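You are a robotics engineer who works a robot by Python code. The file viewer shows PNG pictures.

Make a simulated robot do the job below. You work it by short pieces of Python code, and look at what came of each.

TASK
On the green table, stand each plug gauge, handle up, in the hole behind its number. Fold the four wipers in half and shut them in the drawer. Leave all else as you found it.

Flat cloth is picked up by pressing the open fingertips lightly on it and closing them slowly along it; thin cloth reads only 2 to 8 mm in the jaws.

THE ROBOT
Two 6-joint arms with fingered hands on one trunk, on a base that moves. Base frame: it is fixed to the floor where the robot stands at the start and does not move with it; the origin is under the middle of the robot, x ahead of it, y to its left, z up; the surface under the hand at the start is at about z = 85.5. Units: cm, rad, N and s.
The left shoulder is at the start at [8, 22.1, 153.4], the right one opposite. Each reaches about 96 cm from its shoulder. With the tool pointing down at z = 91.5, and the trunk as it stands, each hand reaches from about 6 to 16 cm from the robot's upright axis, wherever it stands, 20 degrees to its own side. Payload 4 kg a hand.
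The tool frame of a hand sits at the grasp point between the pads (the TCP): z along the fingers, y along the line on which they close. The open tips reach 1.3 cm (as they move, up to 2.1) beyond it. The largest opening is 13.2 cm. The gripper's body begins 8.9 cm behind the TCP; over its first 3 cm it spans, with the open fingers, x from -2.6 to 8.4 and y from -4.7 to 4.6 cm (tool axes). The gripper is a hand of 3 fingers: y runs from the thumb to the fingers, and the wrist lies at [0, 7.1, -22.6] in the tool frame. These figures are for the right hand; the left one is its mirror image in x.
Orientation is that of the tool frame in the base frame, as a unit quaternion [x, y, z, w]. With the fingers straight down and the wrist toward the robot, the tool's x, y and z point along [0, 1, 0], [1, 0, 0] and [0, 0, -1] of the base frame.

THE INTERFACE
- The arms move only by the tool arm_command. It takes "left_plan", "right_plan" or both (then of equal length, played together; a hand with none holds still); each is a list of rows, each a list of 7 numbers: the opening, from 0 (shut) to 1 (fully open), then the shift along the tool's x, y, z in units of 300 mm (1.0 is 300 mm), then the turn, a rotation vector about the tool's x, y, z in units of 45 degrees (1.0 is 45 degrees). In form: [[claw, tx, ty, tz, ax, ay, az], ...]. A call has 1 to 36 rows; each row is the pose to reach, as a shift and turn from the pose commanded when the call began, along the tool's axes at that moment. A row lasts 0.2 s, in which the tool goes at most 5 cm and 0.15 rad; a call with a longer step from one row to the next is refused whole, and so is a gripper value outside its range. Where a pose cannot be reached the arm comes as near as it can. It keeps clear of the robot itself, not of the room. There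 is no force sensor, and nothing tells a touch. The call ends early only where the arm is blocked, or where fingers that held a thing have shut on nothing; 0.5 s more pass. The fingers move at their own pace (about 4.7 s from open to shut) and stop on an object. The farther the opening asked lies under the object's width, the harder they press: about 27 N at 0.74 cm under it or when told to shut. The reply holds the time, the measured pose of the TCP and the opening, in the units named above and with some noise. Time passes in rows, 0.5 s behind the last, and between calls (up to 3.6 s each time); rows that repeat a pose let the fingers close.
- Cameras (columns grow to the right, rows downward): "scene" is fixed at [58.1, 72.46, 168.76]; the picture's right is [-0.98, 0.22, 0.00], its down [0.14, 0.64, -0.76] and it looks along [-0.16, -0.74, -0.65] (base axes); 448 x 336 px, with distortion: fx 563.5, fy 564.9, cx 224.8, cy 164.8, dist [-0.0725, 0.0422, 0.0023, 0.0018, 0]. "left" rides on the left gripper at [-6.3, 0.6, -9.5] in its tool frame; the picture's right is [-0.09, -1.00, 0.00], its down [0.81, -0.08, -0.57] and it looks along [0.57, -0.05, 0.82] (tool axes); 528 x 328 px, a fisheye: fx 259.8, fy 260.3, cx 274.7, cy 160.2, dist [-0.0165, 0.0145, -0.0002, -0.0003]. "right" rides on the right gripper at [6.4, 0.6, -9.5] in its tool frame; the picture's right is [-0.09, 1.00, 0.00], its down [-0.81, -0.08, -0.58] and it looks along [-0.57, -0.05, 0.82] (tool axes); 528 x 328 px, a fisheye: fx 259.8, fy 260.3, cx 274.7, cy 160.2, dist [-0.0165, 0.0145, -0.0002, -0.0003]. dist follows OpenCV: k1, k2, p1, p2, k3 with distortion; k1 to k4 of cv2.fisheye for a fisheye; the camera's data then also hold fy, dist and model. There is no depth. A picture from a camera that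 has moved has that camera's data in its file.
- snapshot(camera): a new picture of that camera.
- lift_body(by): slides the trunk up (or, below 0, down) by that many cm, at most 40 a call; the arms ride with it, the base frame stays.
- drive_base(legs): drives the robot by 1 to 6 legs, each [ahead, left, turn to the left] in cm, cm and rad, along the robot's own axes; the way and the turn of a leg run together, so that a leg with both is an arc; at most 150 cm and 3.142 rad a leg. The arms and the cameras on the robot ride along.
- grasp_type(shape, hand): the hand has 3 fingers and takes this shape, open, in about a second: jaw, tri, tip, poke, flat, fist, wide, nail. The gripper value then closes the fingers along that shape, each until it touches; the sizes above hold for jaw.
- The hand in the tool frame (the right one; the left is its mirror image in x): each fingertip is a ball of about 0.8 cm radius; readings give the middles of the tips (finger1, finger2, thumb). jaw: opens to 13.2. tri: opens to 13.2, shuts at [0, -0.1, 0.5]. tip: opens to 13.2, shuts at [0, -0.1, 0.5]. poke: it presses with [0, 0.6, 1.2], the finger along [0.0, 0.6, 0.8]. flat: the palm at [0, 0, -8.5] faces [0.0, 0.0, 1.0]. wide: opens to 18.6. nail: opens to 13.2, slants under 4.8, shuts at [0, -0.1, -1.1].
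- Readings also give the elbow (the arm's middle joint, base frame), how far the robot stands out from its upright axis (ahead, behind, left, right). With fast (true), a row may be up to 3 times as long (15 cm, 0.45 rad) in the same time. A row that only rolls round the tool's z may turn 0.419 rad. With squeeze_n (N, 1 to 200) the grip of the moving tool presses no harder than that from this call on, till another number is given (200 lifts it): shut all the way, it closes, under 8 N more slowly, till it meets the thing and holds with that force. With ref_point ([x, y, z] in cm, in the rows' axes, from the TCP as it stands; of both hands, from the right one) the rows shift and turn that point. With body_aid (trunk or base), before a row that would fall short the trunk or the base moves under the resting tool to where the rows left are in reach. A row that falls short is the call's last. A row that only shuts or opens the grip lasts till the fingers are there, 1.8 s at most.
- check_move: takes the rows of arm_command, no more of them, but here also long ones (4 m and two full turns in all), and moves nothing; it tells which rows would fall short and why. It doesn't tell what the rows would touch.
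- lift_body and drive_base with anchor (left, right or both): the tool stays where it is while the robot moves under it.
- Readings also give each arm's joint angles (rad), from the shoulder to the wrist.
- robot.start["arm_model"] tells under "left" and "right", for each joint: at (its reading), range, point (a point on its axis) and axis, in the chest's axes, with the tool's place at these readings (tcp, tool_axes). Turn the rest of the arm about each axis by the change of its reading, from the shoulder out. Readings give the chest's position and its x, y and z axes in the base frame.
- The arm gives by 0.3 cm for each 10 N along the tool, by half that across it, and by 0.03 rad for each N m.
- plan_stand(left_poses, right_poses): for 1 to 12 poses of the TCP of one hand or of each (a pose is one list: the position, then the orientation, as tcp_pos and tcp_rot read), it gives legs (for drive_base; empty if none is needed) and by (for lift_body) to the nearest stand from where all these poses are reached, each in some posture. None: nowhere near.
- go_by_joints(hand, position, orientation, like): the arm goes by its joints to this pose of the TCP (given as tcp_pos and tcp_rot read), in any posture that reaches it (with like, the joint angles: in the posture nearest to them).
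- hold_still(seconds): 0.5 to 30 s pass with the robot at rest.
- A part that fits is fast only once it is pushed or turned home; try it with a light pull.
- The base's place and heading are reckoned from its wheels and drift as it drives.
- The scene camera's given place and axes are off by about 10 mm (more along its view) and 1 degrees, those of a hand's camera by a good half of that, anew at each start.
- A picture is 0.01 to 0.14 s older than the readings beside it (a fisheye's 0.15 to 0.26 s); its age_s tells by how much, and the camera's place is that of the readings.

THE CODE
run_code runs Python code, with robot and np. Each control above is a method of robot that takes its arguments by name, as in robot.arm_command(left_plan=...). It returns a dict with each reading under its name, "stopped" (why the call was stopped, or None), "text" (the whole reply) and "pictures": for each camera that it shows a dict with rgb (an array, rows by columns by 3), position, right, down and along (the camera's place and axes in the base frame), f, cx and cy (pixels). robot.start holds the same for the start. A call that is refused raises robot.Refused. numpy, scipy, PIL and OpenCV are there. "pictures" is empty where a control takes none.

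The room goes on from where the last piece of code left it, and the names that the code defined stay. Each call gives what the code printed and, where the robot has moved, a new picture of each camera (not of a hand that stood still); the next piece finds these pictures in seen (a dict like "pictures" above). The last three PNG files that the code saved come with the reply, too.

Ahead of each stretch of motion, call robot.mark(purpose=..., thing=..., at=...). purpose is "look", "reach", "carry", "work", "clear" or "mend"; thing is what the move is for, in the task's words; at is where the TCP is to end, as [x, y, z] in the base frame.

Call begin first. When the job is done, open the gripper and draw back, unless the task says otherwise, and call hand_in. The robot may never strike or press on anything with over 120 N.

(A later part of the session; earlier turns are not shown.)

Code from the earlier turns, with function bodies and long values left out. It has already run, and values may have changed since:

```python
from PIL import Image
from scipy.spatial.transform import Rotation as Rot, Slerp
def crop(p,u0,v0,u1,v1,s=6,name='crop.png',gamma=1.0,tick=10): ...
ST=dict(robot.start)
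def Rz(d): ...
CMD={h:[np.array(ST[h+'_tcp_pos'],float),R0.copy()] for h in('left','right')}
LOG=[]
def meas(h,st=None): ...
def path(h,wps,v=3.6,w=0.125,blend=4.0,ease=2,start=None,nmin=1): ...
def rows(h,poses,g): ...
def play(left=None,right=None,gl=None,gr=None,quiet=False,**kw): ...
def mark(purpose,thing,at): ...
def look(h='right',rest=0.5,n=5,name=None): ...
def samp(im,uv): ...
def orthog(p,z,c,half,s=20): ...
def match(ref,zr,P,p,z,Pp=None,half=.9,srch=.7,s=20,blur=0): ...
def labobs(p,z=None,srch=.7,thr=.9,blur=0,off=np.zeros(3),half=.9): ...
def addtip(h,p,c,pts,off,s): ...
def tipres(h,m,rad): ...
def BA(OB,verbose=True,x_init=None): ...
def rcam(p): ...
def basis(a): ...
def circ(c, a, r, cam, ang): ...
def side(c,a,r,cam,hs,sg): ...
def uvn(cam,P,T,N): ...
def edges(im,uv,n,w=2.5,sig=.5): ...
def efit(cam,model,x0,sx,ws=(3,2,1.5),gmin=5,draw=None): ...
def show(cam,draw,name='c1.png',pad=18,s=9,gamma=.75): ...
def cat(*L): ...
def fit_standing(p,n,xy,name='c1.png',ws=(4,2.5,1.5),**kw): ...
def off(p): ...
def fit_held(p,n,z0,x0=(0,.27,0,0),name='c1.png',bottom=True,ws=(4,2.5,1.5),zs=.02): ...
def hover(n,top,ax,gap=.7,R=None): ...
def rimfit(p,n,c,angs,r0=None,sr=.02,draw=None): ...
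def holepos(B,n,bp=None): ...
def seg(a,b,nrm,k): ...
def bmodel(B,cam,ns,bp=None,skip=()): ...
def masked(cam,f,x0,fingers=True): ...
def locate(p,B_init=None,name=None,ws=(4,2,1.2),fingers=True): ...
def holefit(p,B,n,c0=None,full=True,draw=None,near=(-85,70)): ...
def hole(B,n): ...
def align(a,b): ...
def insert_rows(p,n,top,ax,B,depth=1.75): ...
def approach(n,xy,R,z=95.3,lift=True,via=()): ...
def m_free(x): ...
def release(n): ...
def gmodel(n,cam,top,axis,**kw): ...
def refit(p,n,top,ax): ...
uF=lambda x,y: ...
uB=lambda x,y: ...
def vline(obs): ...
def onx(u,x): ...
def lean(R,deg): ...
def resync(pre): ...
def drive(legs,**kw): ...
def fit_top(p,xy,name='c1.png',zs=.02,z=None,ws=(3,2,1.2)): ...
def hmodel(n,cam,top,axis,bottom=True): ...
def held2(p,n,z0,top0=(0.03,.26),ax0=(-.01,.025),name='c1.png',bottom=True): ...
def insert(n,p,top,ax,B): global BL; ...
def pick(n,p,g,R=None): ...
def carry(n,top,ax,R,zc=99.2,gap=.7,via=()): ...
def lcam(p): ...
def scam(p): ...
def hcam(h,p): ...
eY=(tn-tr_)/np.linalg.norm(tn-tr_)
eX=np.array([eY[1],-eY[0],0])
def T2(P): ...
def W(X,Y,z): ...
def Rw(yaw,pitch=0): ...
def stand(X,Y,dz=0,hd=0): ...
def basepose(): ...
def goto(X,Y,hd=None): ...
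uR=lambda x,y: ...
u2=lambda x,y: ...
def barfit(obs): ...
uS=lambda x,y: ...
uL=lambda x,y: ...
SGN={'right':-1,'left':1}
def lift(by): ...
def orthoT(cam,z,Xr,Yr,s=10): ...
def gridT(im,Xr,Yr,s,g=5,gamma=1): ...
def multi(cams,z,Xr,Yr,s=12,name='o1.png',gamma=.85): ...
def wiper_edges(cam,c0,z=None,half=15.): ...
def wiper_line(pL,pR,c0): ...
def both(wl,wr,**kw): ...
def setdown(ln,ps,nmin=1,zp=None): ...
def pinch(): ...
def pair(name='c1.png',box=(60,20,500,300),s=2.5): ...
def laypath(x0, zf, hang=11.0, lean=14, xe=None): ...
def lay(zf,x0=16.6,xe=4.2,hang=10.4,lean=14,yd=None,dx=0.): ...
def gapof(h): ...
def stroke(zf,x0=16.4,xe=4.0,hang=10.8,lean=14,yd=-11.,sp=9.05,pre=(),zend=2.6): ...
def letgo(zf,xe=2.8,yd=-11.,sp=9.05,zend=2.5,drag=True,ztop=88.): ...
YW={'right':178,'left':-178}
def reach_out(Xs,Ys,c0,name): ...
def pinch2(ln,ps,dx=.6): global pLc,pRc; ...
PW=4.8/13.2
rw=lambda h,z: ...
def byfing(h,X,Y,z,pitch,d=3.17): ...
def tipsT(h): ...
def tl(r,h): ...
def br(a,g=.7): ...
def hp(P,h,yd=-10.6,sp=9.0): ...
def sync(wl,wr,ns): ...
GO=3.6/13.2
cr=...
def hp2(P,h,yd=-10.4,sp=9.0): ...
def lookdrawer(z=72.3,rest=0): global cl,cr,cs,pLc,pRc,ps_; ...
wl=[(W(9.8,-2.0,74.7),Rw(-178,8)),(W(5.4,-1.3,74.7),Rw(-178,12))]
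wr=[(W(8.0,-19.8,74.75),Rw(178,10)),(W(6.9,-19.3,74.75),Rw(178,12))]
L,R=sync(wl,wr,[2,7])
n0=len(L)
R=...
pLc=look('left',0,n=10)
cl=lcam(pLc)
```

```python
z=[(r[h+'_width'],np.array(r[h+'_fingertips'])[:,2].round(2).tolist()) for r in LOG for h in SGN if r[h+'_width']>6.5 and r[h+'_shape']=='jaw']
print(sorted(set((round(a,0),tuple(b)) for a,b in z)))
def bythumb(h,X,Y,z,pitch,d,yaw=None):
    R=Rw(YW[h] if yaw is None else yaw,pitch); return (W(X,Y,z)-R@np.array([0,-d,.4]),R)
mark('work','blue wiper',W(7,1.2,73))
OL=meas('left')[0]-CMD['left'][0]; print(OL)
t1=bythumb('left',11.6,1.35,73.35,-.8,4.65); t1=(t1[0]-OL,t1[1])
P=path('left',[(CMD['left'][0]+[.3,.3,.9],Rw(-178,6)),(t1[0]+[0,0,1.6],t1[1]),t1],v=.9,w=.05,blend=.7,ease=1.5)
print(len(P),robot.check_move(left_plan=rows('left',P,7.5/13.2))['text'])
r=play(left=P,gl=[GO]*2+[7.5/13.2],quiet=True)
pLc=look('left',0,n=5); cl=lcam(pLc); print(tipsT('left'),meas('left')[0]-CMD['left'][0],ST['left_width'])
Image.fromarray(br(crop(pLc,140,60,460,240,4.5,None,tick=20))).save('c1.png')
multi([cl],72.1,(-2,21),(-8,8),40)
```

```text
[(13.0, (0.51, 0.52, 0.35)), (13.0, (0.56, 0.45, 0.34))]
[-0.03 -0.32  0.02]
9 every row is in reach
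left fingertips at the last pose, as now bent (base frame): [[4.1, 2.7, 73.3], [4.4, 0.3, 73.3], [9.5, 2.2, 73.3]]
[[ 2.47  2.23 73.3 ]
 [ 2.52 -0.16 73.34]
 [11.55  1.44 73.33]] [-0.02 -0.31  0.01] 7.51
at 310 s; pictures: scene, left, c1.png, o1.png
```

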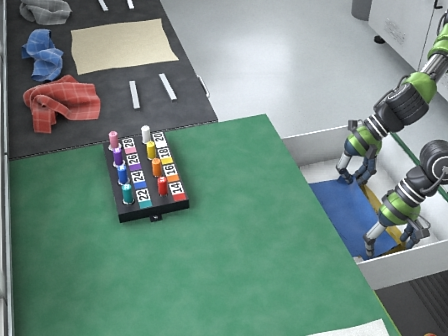

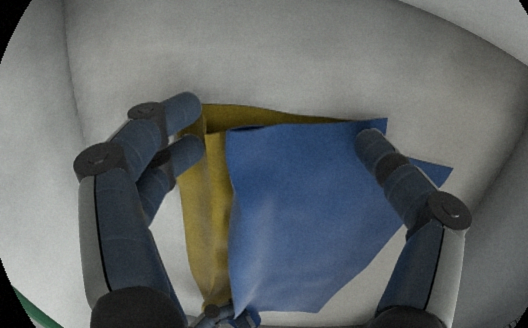

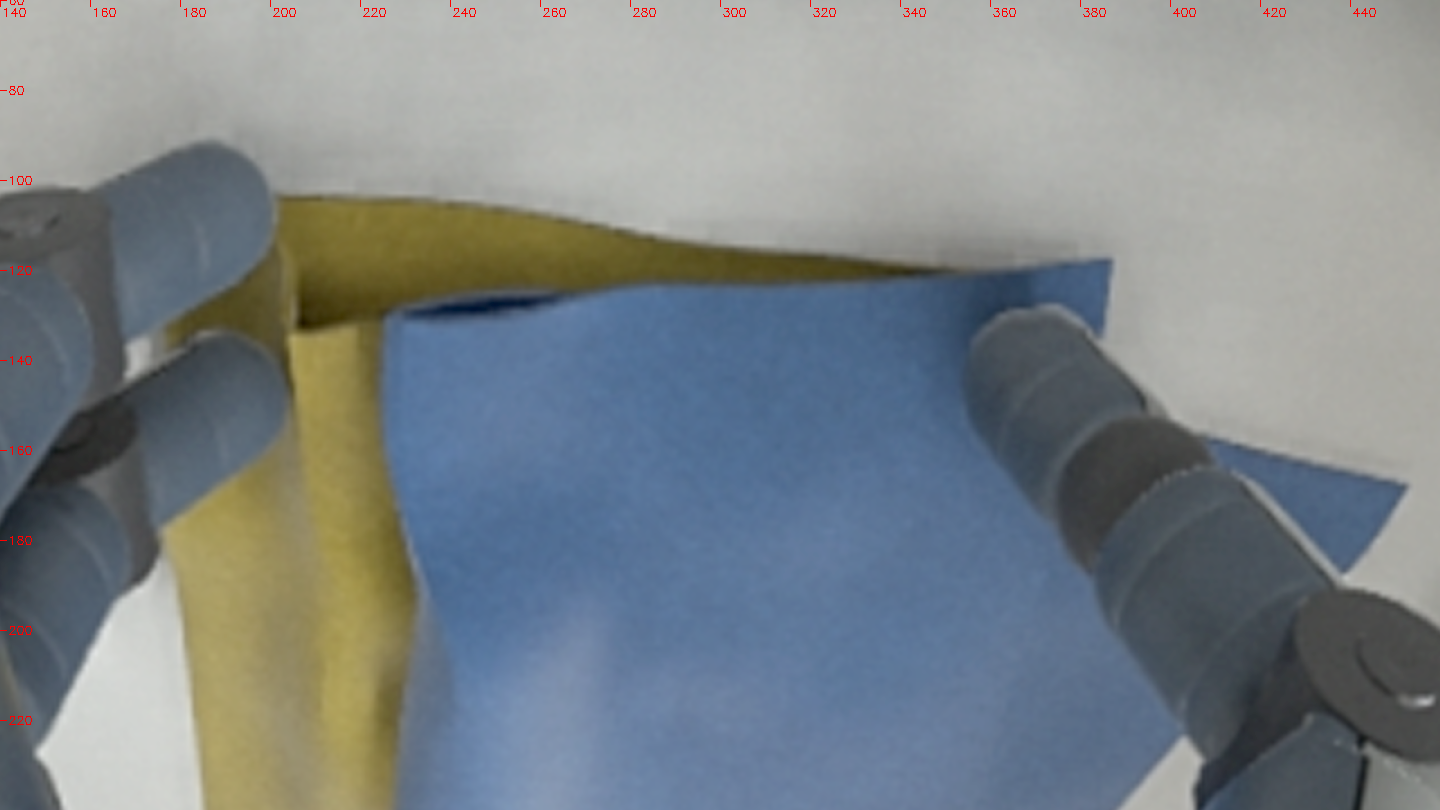

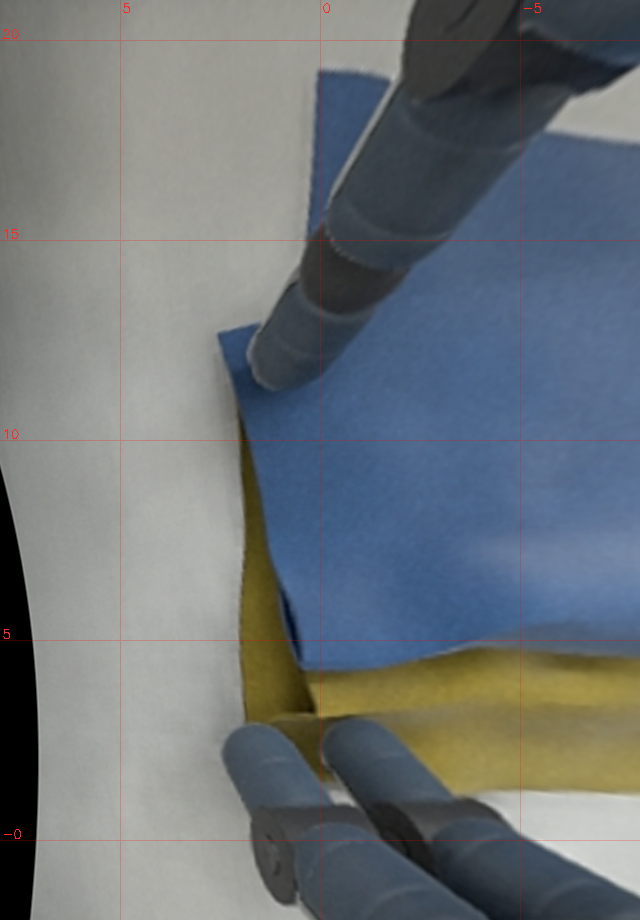

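```python
OL=meas('left')[0]-CMD['left'][0]
p0,R0_=CMD['left'][0].copy(),CMD['left'][1].copy()
d=W(.15,.05,0)
P=[(p0+d+[0,0,dz],R0_) for dz in(-.35,-.7,-.95,-1.08)]
r=play(left=P,quiet=True)
print('give',(meas('left')[0]-CMD['left'][0]-OL).round(2),tipsT('left').tolist(),ST['left_fingertips'])
```

```text
give [0.04 0.01 0.25] [[2.66, 2.28, 72.45], [2.57, -0.09, 72.44], [11.74, 1.49, 72.52]] [[-1.23, 4.44, 0.56], [1.13, 4.63, 0.57], [-0.05, -4.6, 0.41]]
at 311 s; pictures: scene, left
```

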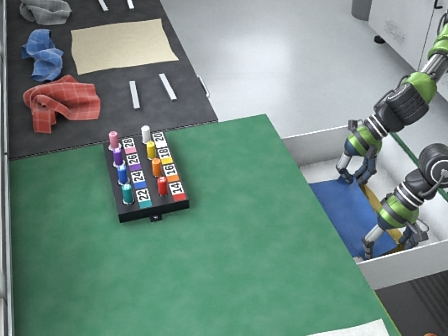

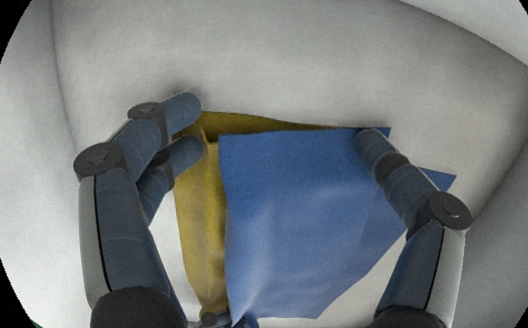

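```python
def spread(w0,w1,dl,dr,n):
    pl,Rl=CMD['left'][0].copy(),CMD['left'][1].copy(); pr,Rr=CMD['right'][0].copy(),CMD['right'][1].copy()
    u=np.r_[np.arange(1,n+1)/n,1]
    L=[(pl+W(*dl)*k,Rl) for k in u]; R=[(pr+W(*dr)*k,Rr) for k in u]
    return play(left=L,right=R,gl=(w0+(w1-w0)*u)/13.2,gr=0,quiet=True)
r=spread(7.5,10.2,(1.35,-.2,-.04),(.5,.45,0),6)
print('give',(meas('left')[0]-CMD['left'][0]-OL).round(2),tipsT('left').tolist(),ST['left_fingertips'],ST['left_width'])
lookdrawer(72.1); multi([cl],72.1,(-2,21),(-12,8),36)
```

```text
give [ 0.05 -0.01  0.15] [[2.6, 1.92, 72.41], [2.59, -0.5, 72.36], [14.72, 1.31, 72.38]] [[-1.15, 5.87, 0.48], [1.27, 5.98, 0.53], [-0.02, -6.22, 0.39]] 10.42
right [  7.43 -19.15  74.65] 0.59 [1.84 1.82]
left [ 8.51  1.02 72.83] 10.42 [12.14 12.27]
at 314 s; pictures: scene, right, left, c2.png, s1.png, o1.png
```

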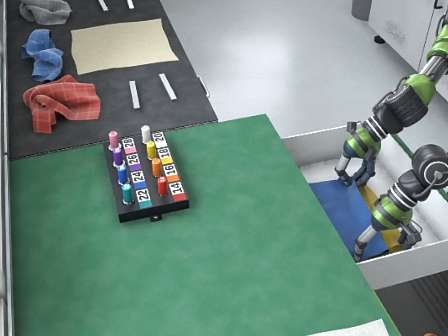

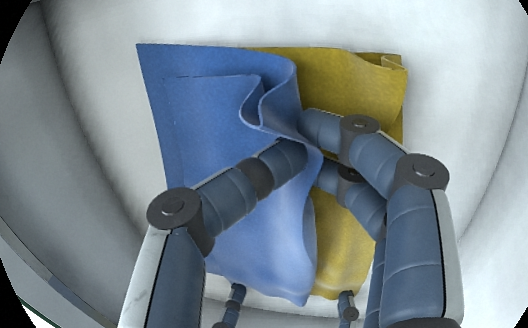

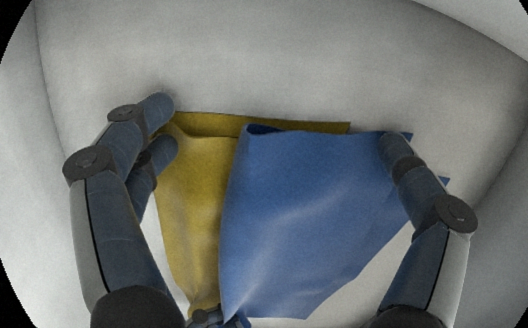

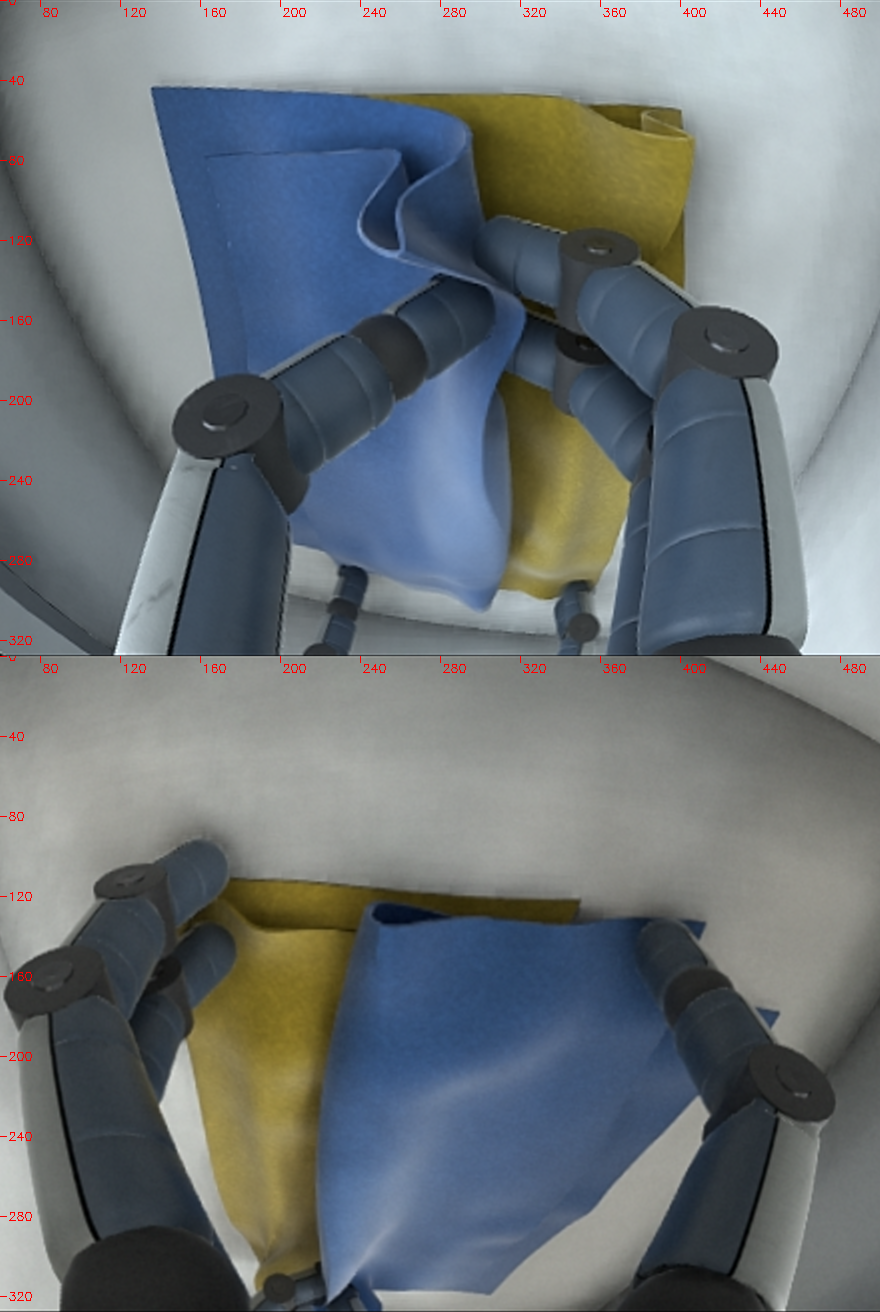

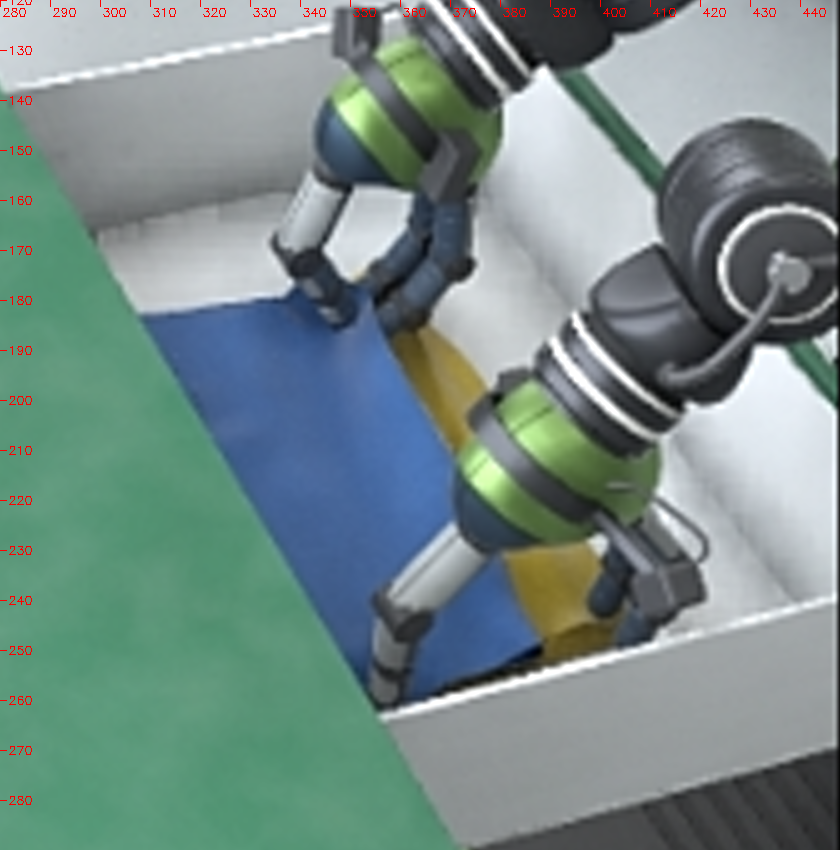

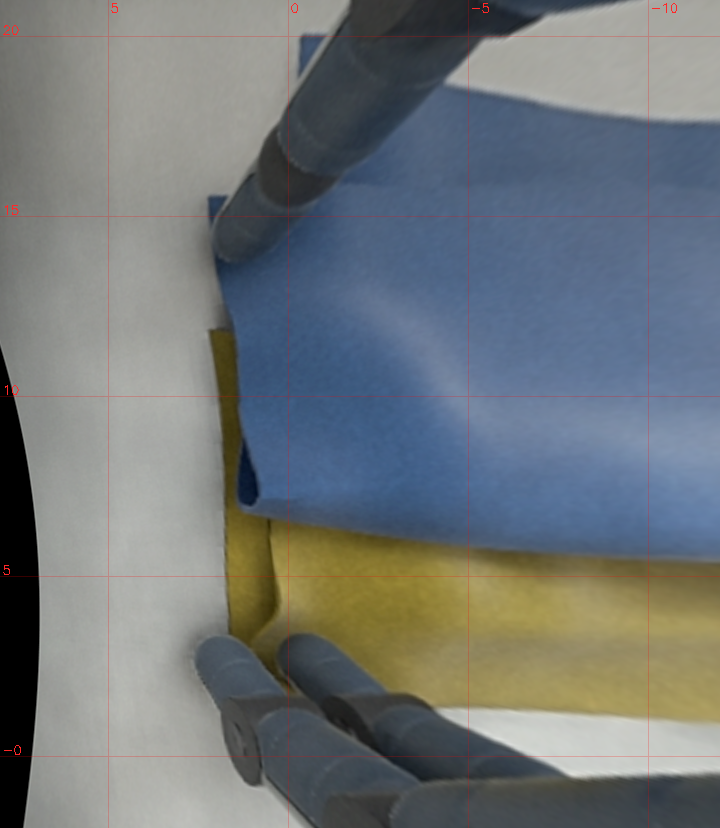

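```python
pl,Rl=CMD['left'][0].copy(),CMD['left'][1].copy(); pr,Rr=CMD['right'][0].copy(),CMD['right'][1].copy()
n=6; u=np.r_[np.arange(1,n+1)/n,1]
L=[(pl+W(1.4,-.55,0)*k+[0,0,-.07],Rz(-4*k)@Rl) for k in u]; R=[(pr+W(.3,-.2,0)*k,Rr) for k in u]
ck=robot.check_move(left_plan=rows('left',L,1),right_plan=rows('right',R,0))['text']; print(ck)
if 'short' not in ck:
    r=play(left=L,right=R,gl=(10.4+2.8*u)/13.2,gr=0,quiet=True)
    print('give',(meas('left')[0]-CMD['left'][0]-OL).round(2),tipsT('left').tolist(),ST['left_fingertips'],ST['left_width'])
    lookdrawer(72.1); multi([cl,cr],72.1,(-2,24),(-30,8),18)
```

```text
every row is in reach
left fingertips at the last pose, as now bent (base frame): [[3.8, 2.2, 72.2], [4.0, -0.2, 72.2], [15.6, 1.8, 72.1]]
right fingertips at the last pose, as now bent (base frame): [[7.8, -19.9, 73.8], [7.6, -17.5, 73.9], [8.9, -18.6, 74.7]]
give [0.09 0.03 0.15] [[2.53, 1.9, 72.32], [2.4, -0.49, 72.38], [17.65, 0.32, 72.31]] [[-1.2, 7.45, 0.5], [1.19, 7.52, 0.44], [0.0, -7.7, 0.38]] 13.16
right [  7.69 -19.39  74.72] 0.59 [1.84 1.82]
left [ 9.95  0.51 72.76] 13.16 [15.2  15.27]
at 316 s; pictures: scene, left, c2.png, s1.png, o1.png
```

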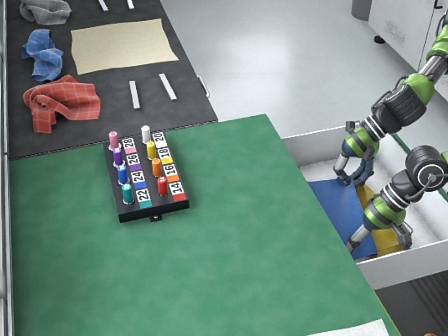

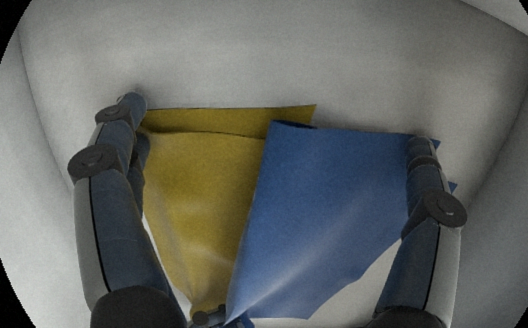

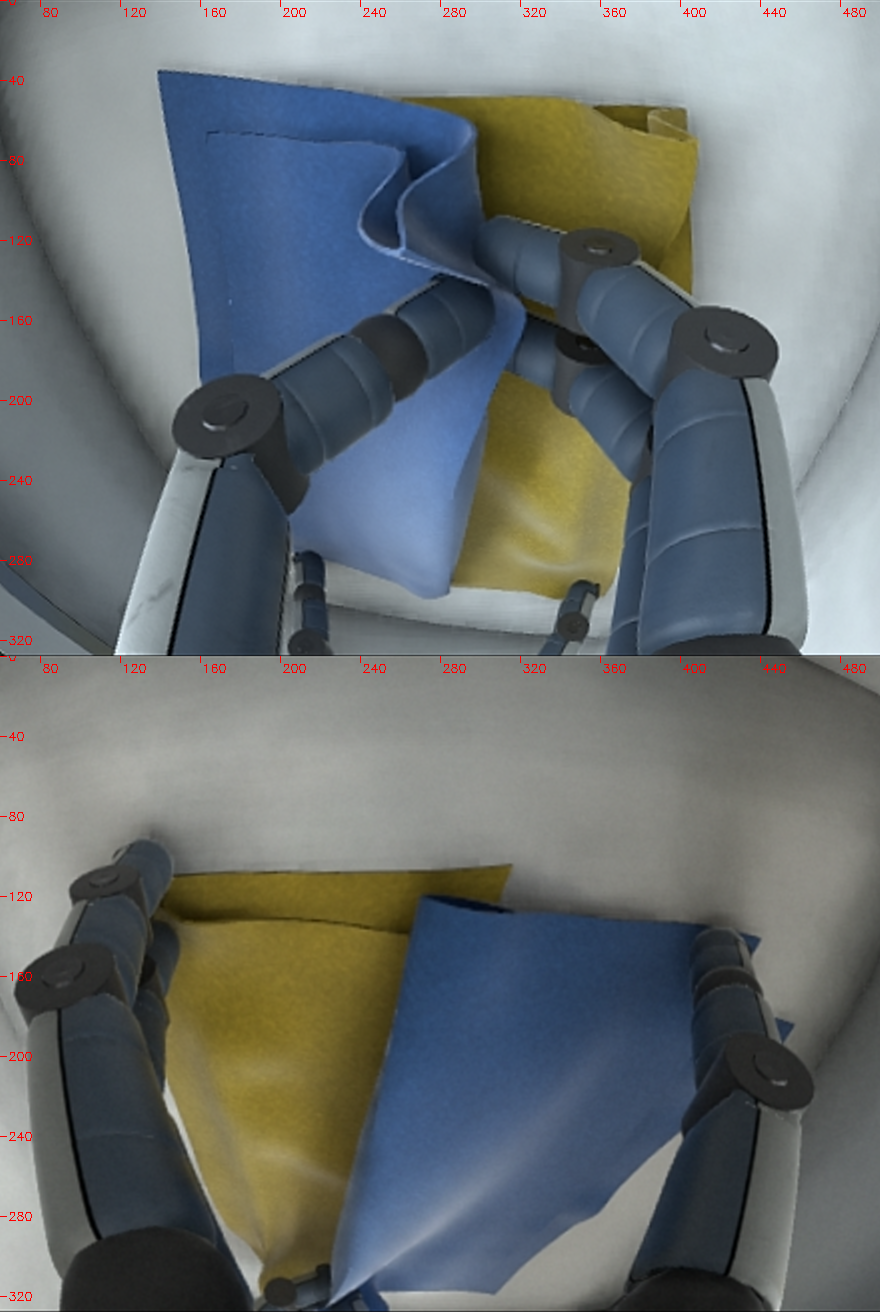

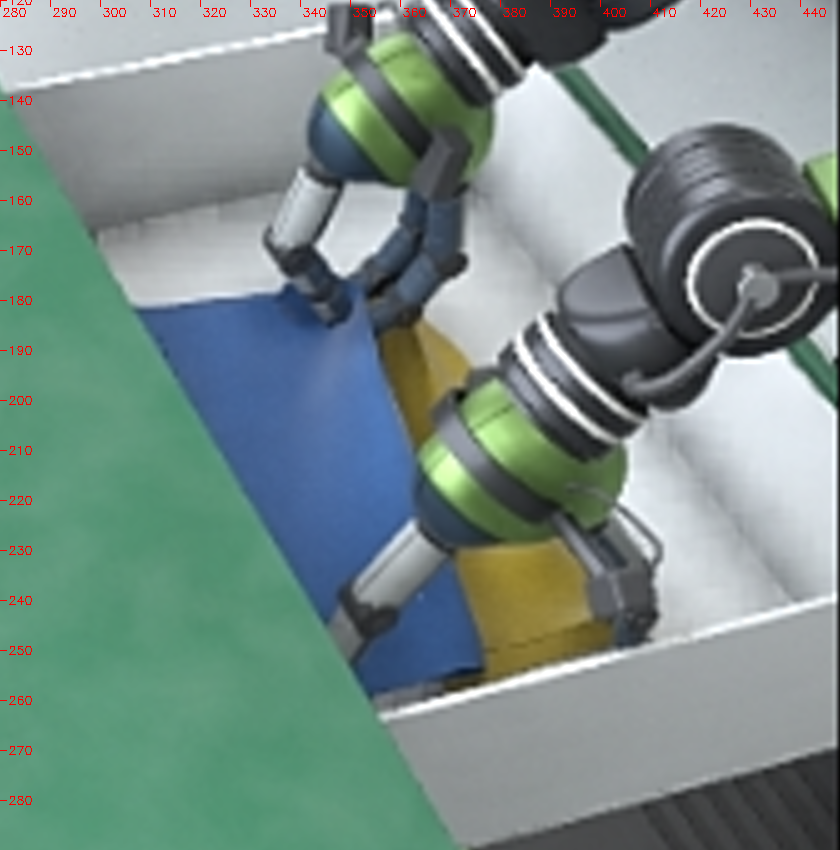

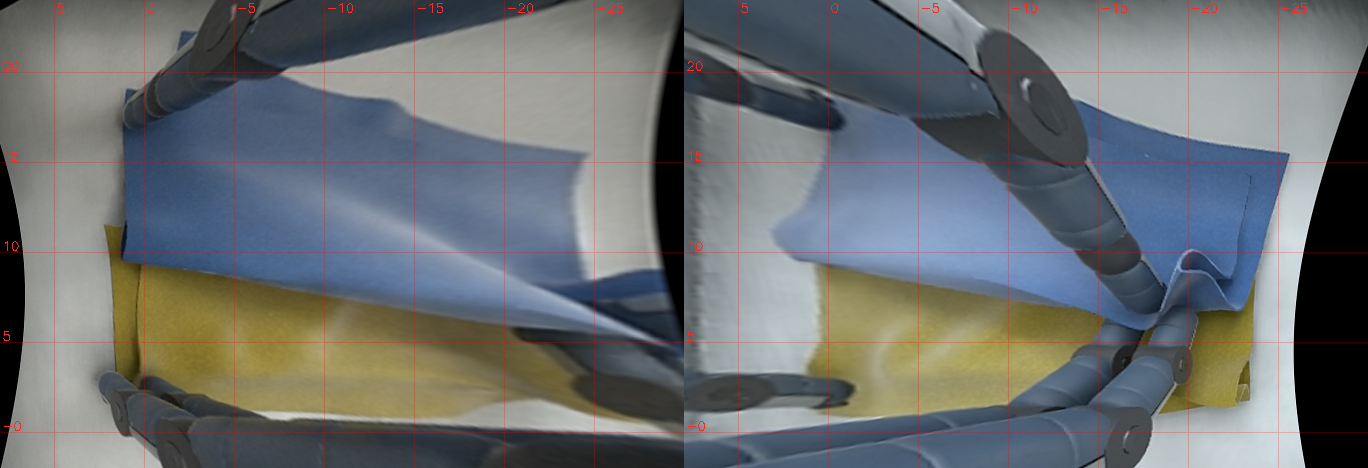

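```python
pLc=look('left',0,n=10); cl=lcam(pLc); pRc=look('right',0,n=10); cr=rcam(pRc)
multi([cl,cr],71.7,(4,32),(-34,12),15,gamma=.7)
Image.fromarray(np.vstack([br(crop(pLc,260,0,528,328,2.6,None,tick=20),.6),crop(pRc,0,0,268,200,2.6,None,tick=20)])).save('c1.png')
```

```text
at 316 s; pictures: o1.png, c1.png
```

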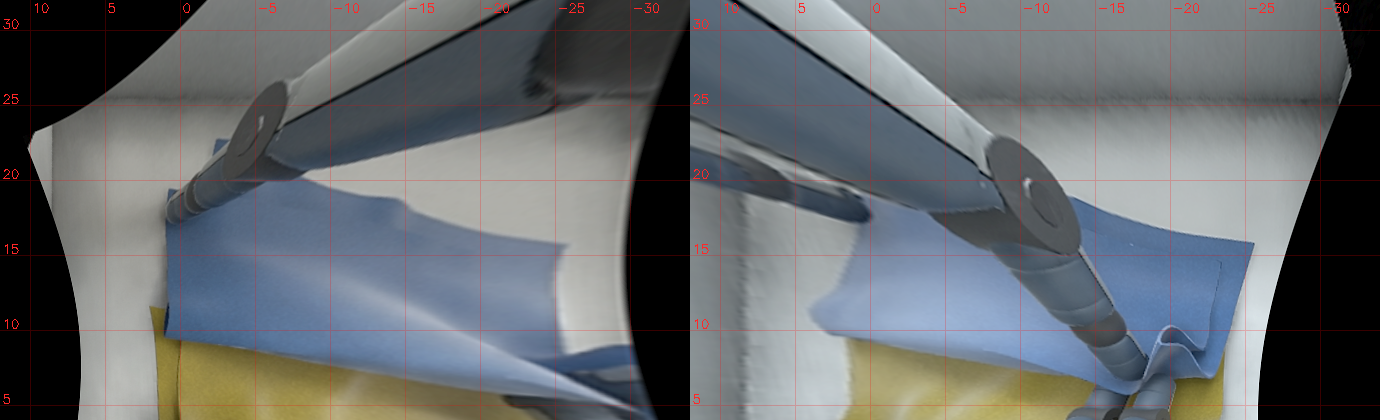

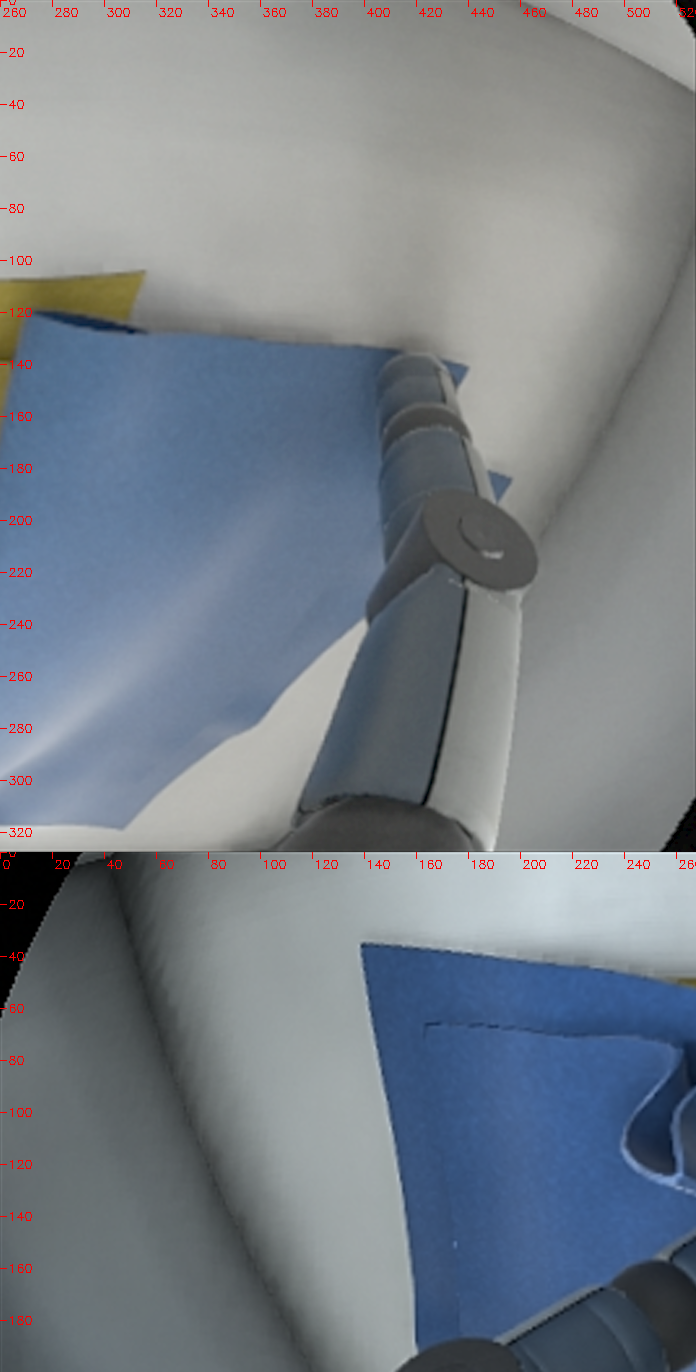

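```python
pl,Rl=CMD['left'][0].copy(),CMD['left'][1].copy(); pr,Rr=CMD['right'][0].copy(),CMD['right'][1].copy()
th=np.array([0,-7.7,.38]); pt=pl+Rl@th; print(T2(pt))
def thumbarc(u):
    c0=np.array([6.5,-19.4]); c=c0+np.array([2.,1.])*u; a0=np.arctan2(11.15,19.72); a=a0+np.radians(10.5)*u
    return c+22.65*np.array([np.sin(a),np.cos(a)])-(c0+22.65*np.array([np.sin(a0),np.cos(a0)]))
def tilt(deg): return Rot.from_rotvec(eY*np.radians(deg)).as_matrix()
us=[0,.04,.12,.21,.3,.39,.48,.57,.66,.73,.78,.8]; L=[];R=[]
for k,u in enumerate(us):
    Rk=tilt(3.5*min(1,(k+1)/3))@Rl; L.append((pt+W(*thumbarc(u),-.02)-Rk@th,Rk)); R.append((pr+W(2.*u,1.*u,0),Rr))
print(T2(L[-1][0]),T2(L[-1][0]+L[-1][1]@th),T2(L[-1][0]+L[-1][1]@[0,7.5,.5]))
ck=robot.check_move(left_plan=rows('left',L,1),right_plan=rows('right',R,0))['text']; print(ck)
if 'short' not in ck and T2(L[-1][0]+L[-1][1]@[0,7.5,.5])[2]>72.6:
    r=play(left=L,right=R,gl=1,gr=0,quiet=True)
    print('give',(meas('left')[0]-CMD['left'][0]-OL).round(2),tipsT('left').tolist(),ST['left_fingertips'],ST['left_width'])
    lookdrawer(71.9); multi([cl,cr],71.9,(-2,28),(-30,8),18)
```

```text
[17.61  0.53 72.12]
[14.32 -0.24 73.05] [21.97 -0.51 72.1 ] [ 6.81  0.02 73.12]
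every row is in reach
left fingertips at the last pose, as now bent (base frame): [[6.8, 1.5, 73.1], [6.8, -0.9, 73.1], [21.8, 1.3, 72.1]]
right fingertips at the last pose, as now bent (base frame): [[9.3, -18.9, 73.8], [9.2, -16.5, 73.9], [10.4, -17.6, 74.7]]
give [0.04 0.05 0.13] [[6.88, 0.89, 73.16], [6.9, -1.49, 73.2], [21.89, -0.7, 72.33]] [[-1.2, 7.45, 0.5], [1.17, 7.38, 0.45], [0.01, -7.62, 0.39]] 13.16
right [  9.27 -18.6   74.66] 0.59 [1.84 1.82]
left [14.32 -0.5  73.19] 13.16 [15.12 15.04]
at 319 s; pictures: scene, right, left, c2.png, s1.png, o1.png
```

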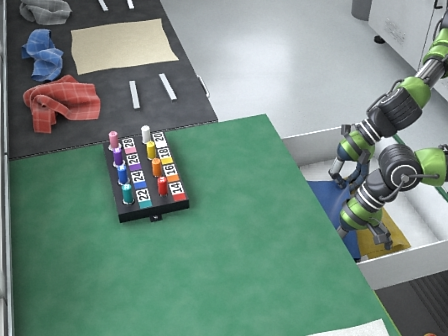

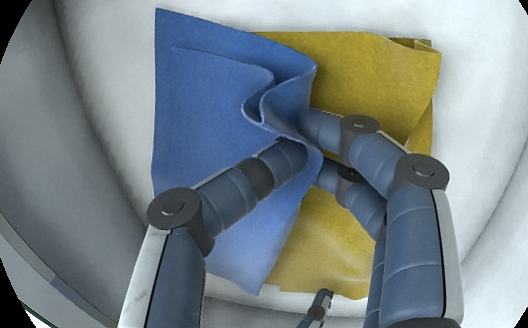

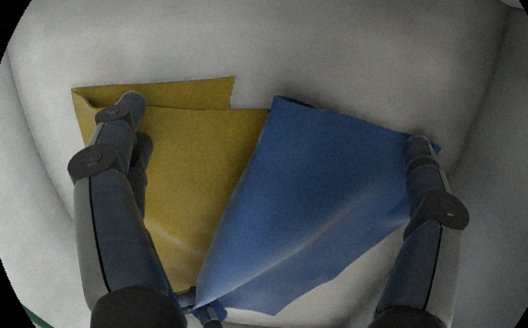

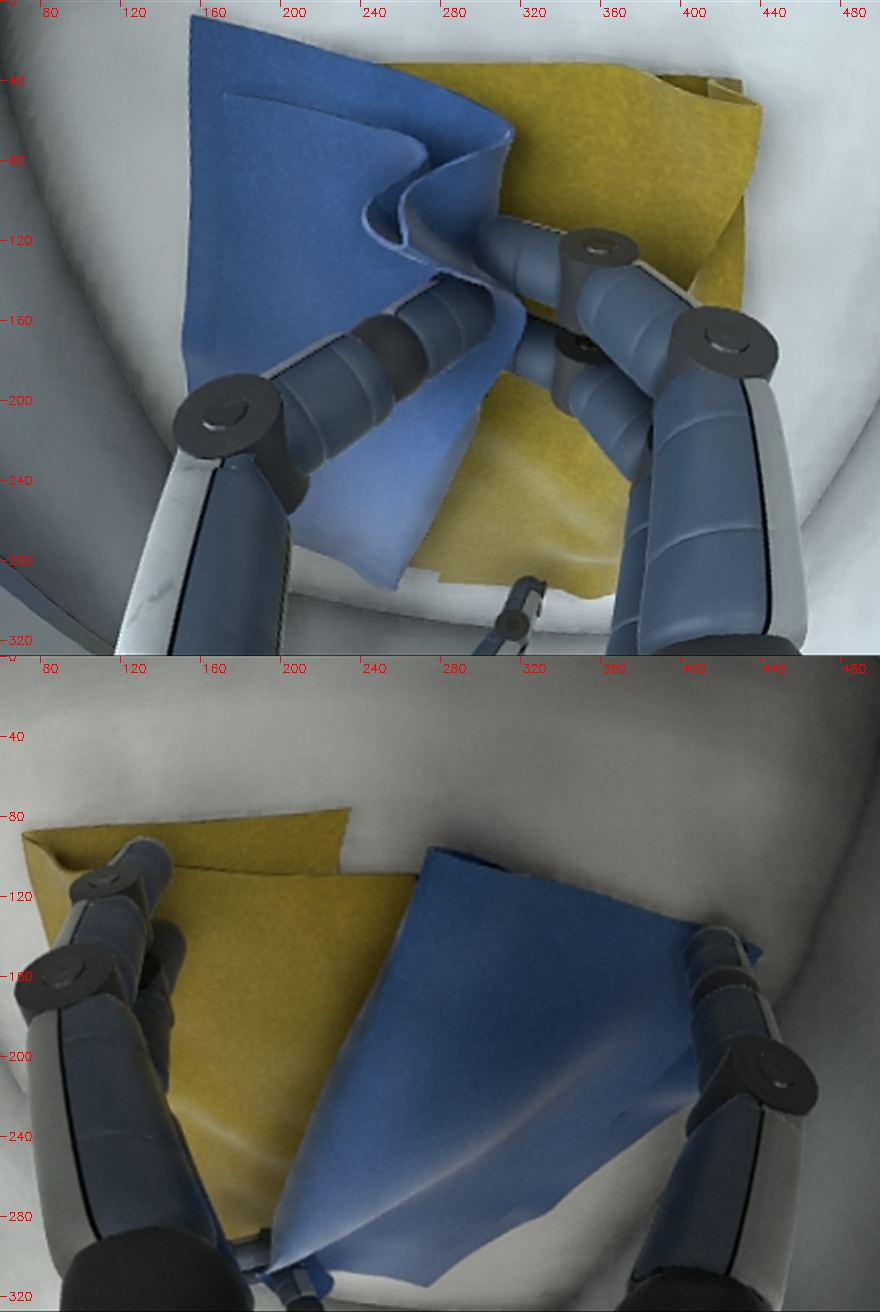

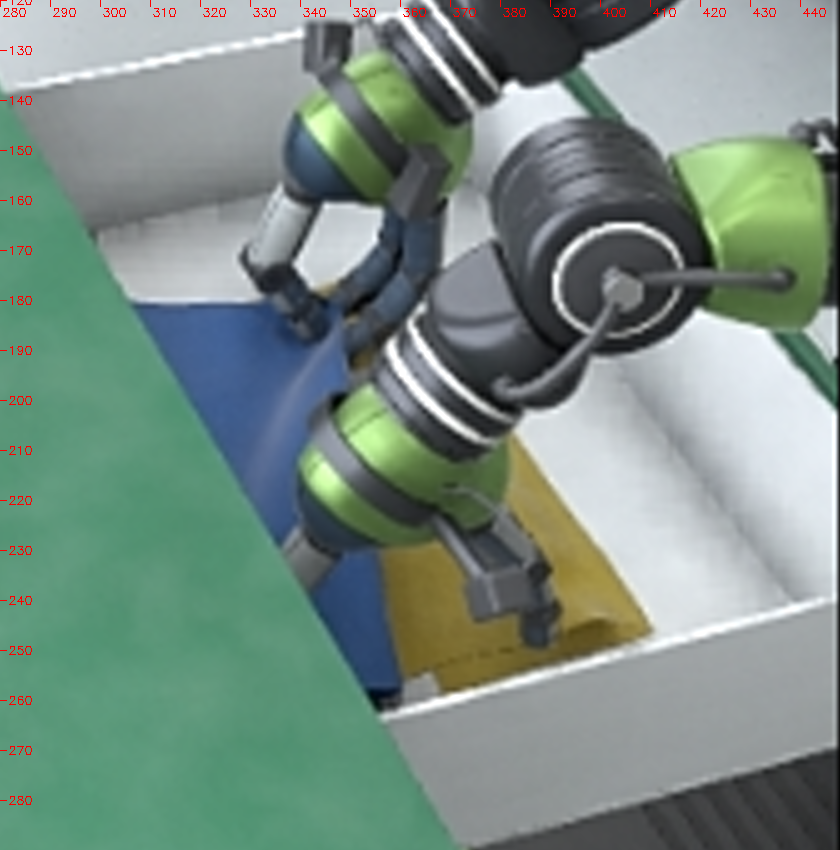

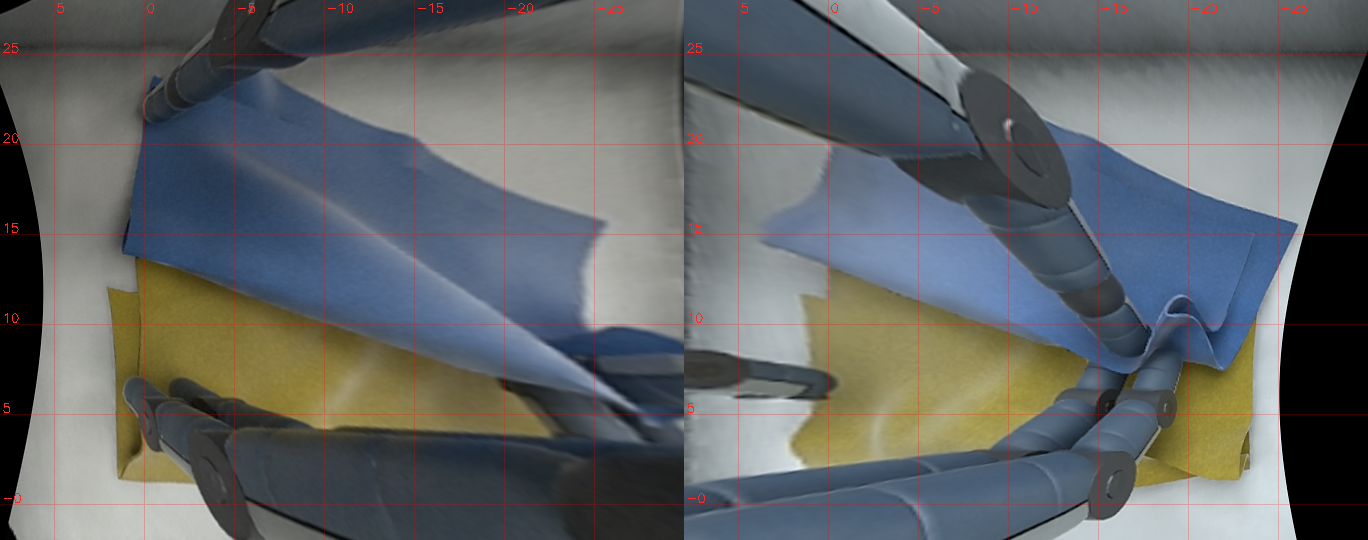

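```python
pl,Rl=CMD['left'][0].copy(),CMD['left'][1].copy(); pr,Rr=CMD['right'][0].copy(),CMD['right'][1].copy()
us=[.2,.5,.8,1,1]
L=[(pl+W(1.05,-1.15,0)*u,Rl) for u in us]; R=[(pr+W(.1,-.1,0)*u,Rr) for u in us]
r=play(left=L,right=R,gl=1,gr=0,quiet=True)
print(tipsT('left').tolist())
mark('clear','blue wiper',W(11,-20,90))
pl=CMD['left'][0].copy(); pr=CMD['right'][0].copy()
wl=[(pl+W(-.2,0,1.5),Rl),(pl+W(-1.0,0,3.2),Rw(-181,-2)),(W(11,-1.3,80),Rw(-179,0)),(W(11,-1.3,89),Rw(-178,0))]
wr=[(pr+W(-.1,0,.1),Rr),(pr+W(-.3,0,.6),Rr),(W(9.5,-19.5,80),Rw(178,5)),(W(11,-19.7,89),Rw(178,0))]
L,R=sync(wl,wr,[3,4,4,5])
ck=robot.check_move(left_plan=rows('left',L,1),right_plan=rows('right',R,0))['text']; print(ck)
if 'short' not in ck:
    r=play(left=L,right=R,gl=[1,1,1,1,PW],gr=PW,quiet=True)
    lookdrawer(72.0,.5); multi([cl,cr],72.0,(-4,28),(-32,10),16)
```

```text
[[7.96, -0.23, 73.1], [7.98, -2.6, 73.15], [22.98, -1.82, 72.3]]
every row is in reach
left fingertips at the last pose, as now bent (base frame): [[3.5, -0.4, 88.5], [3.9, -2.8, 88.5], [18.6, 0.4, 88.6]]
right fingertips at the last pose, as now bent (base frame): [[11.0, -20.2, 88.4], [10.9, -17.8, 88.5], [12.2, -19.0, 89.0]]
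right [ 10.98 -20.05  88.89] 4.77 [6.66 6.64]
left [10.94 -1.64 88.93] 4.7 [6.62 6.6 ]
at 324 s; pictures: scene, right, left, c2.png, s1.png, o1.png
```

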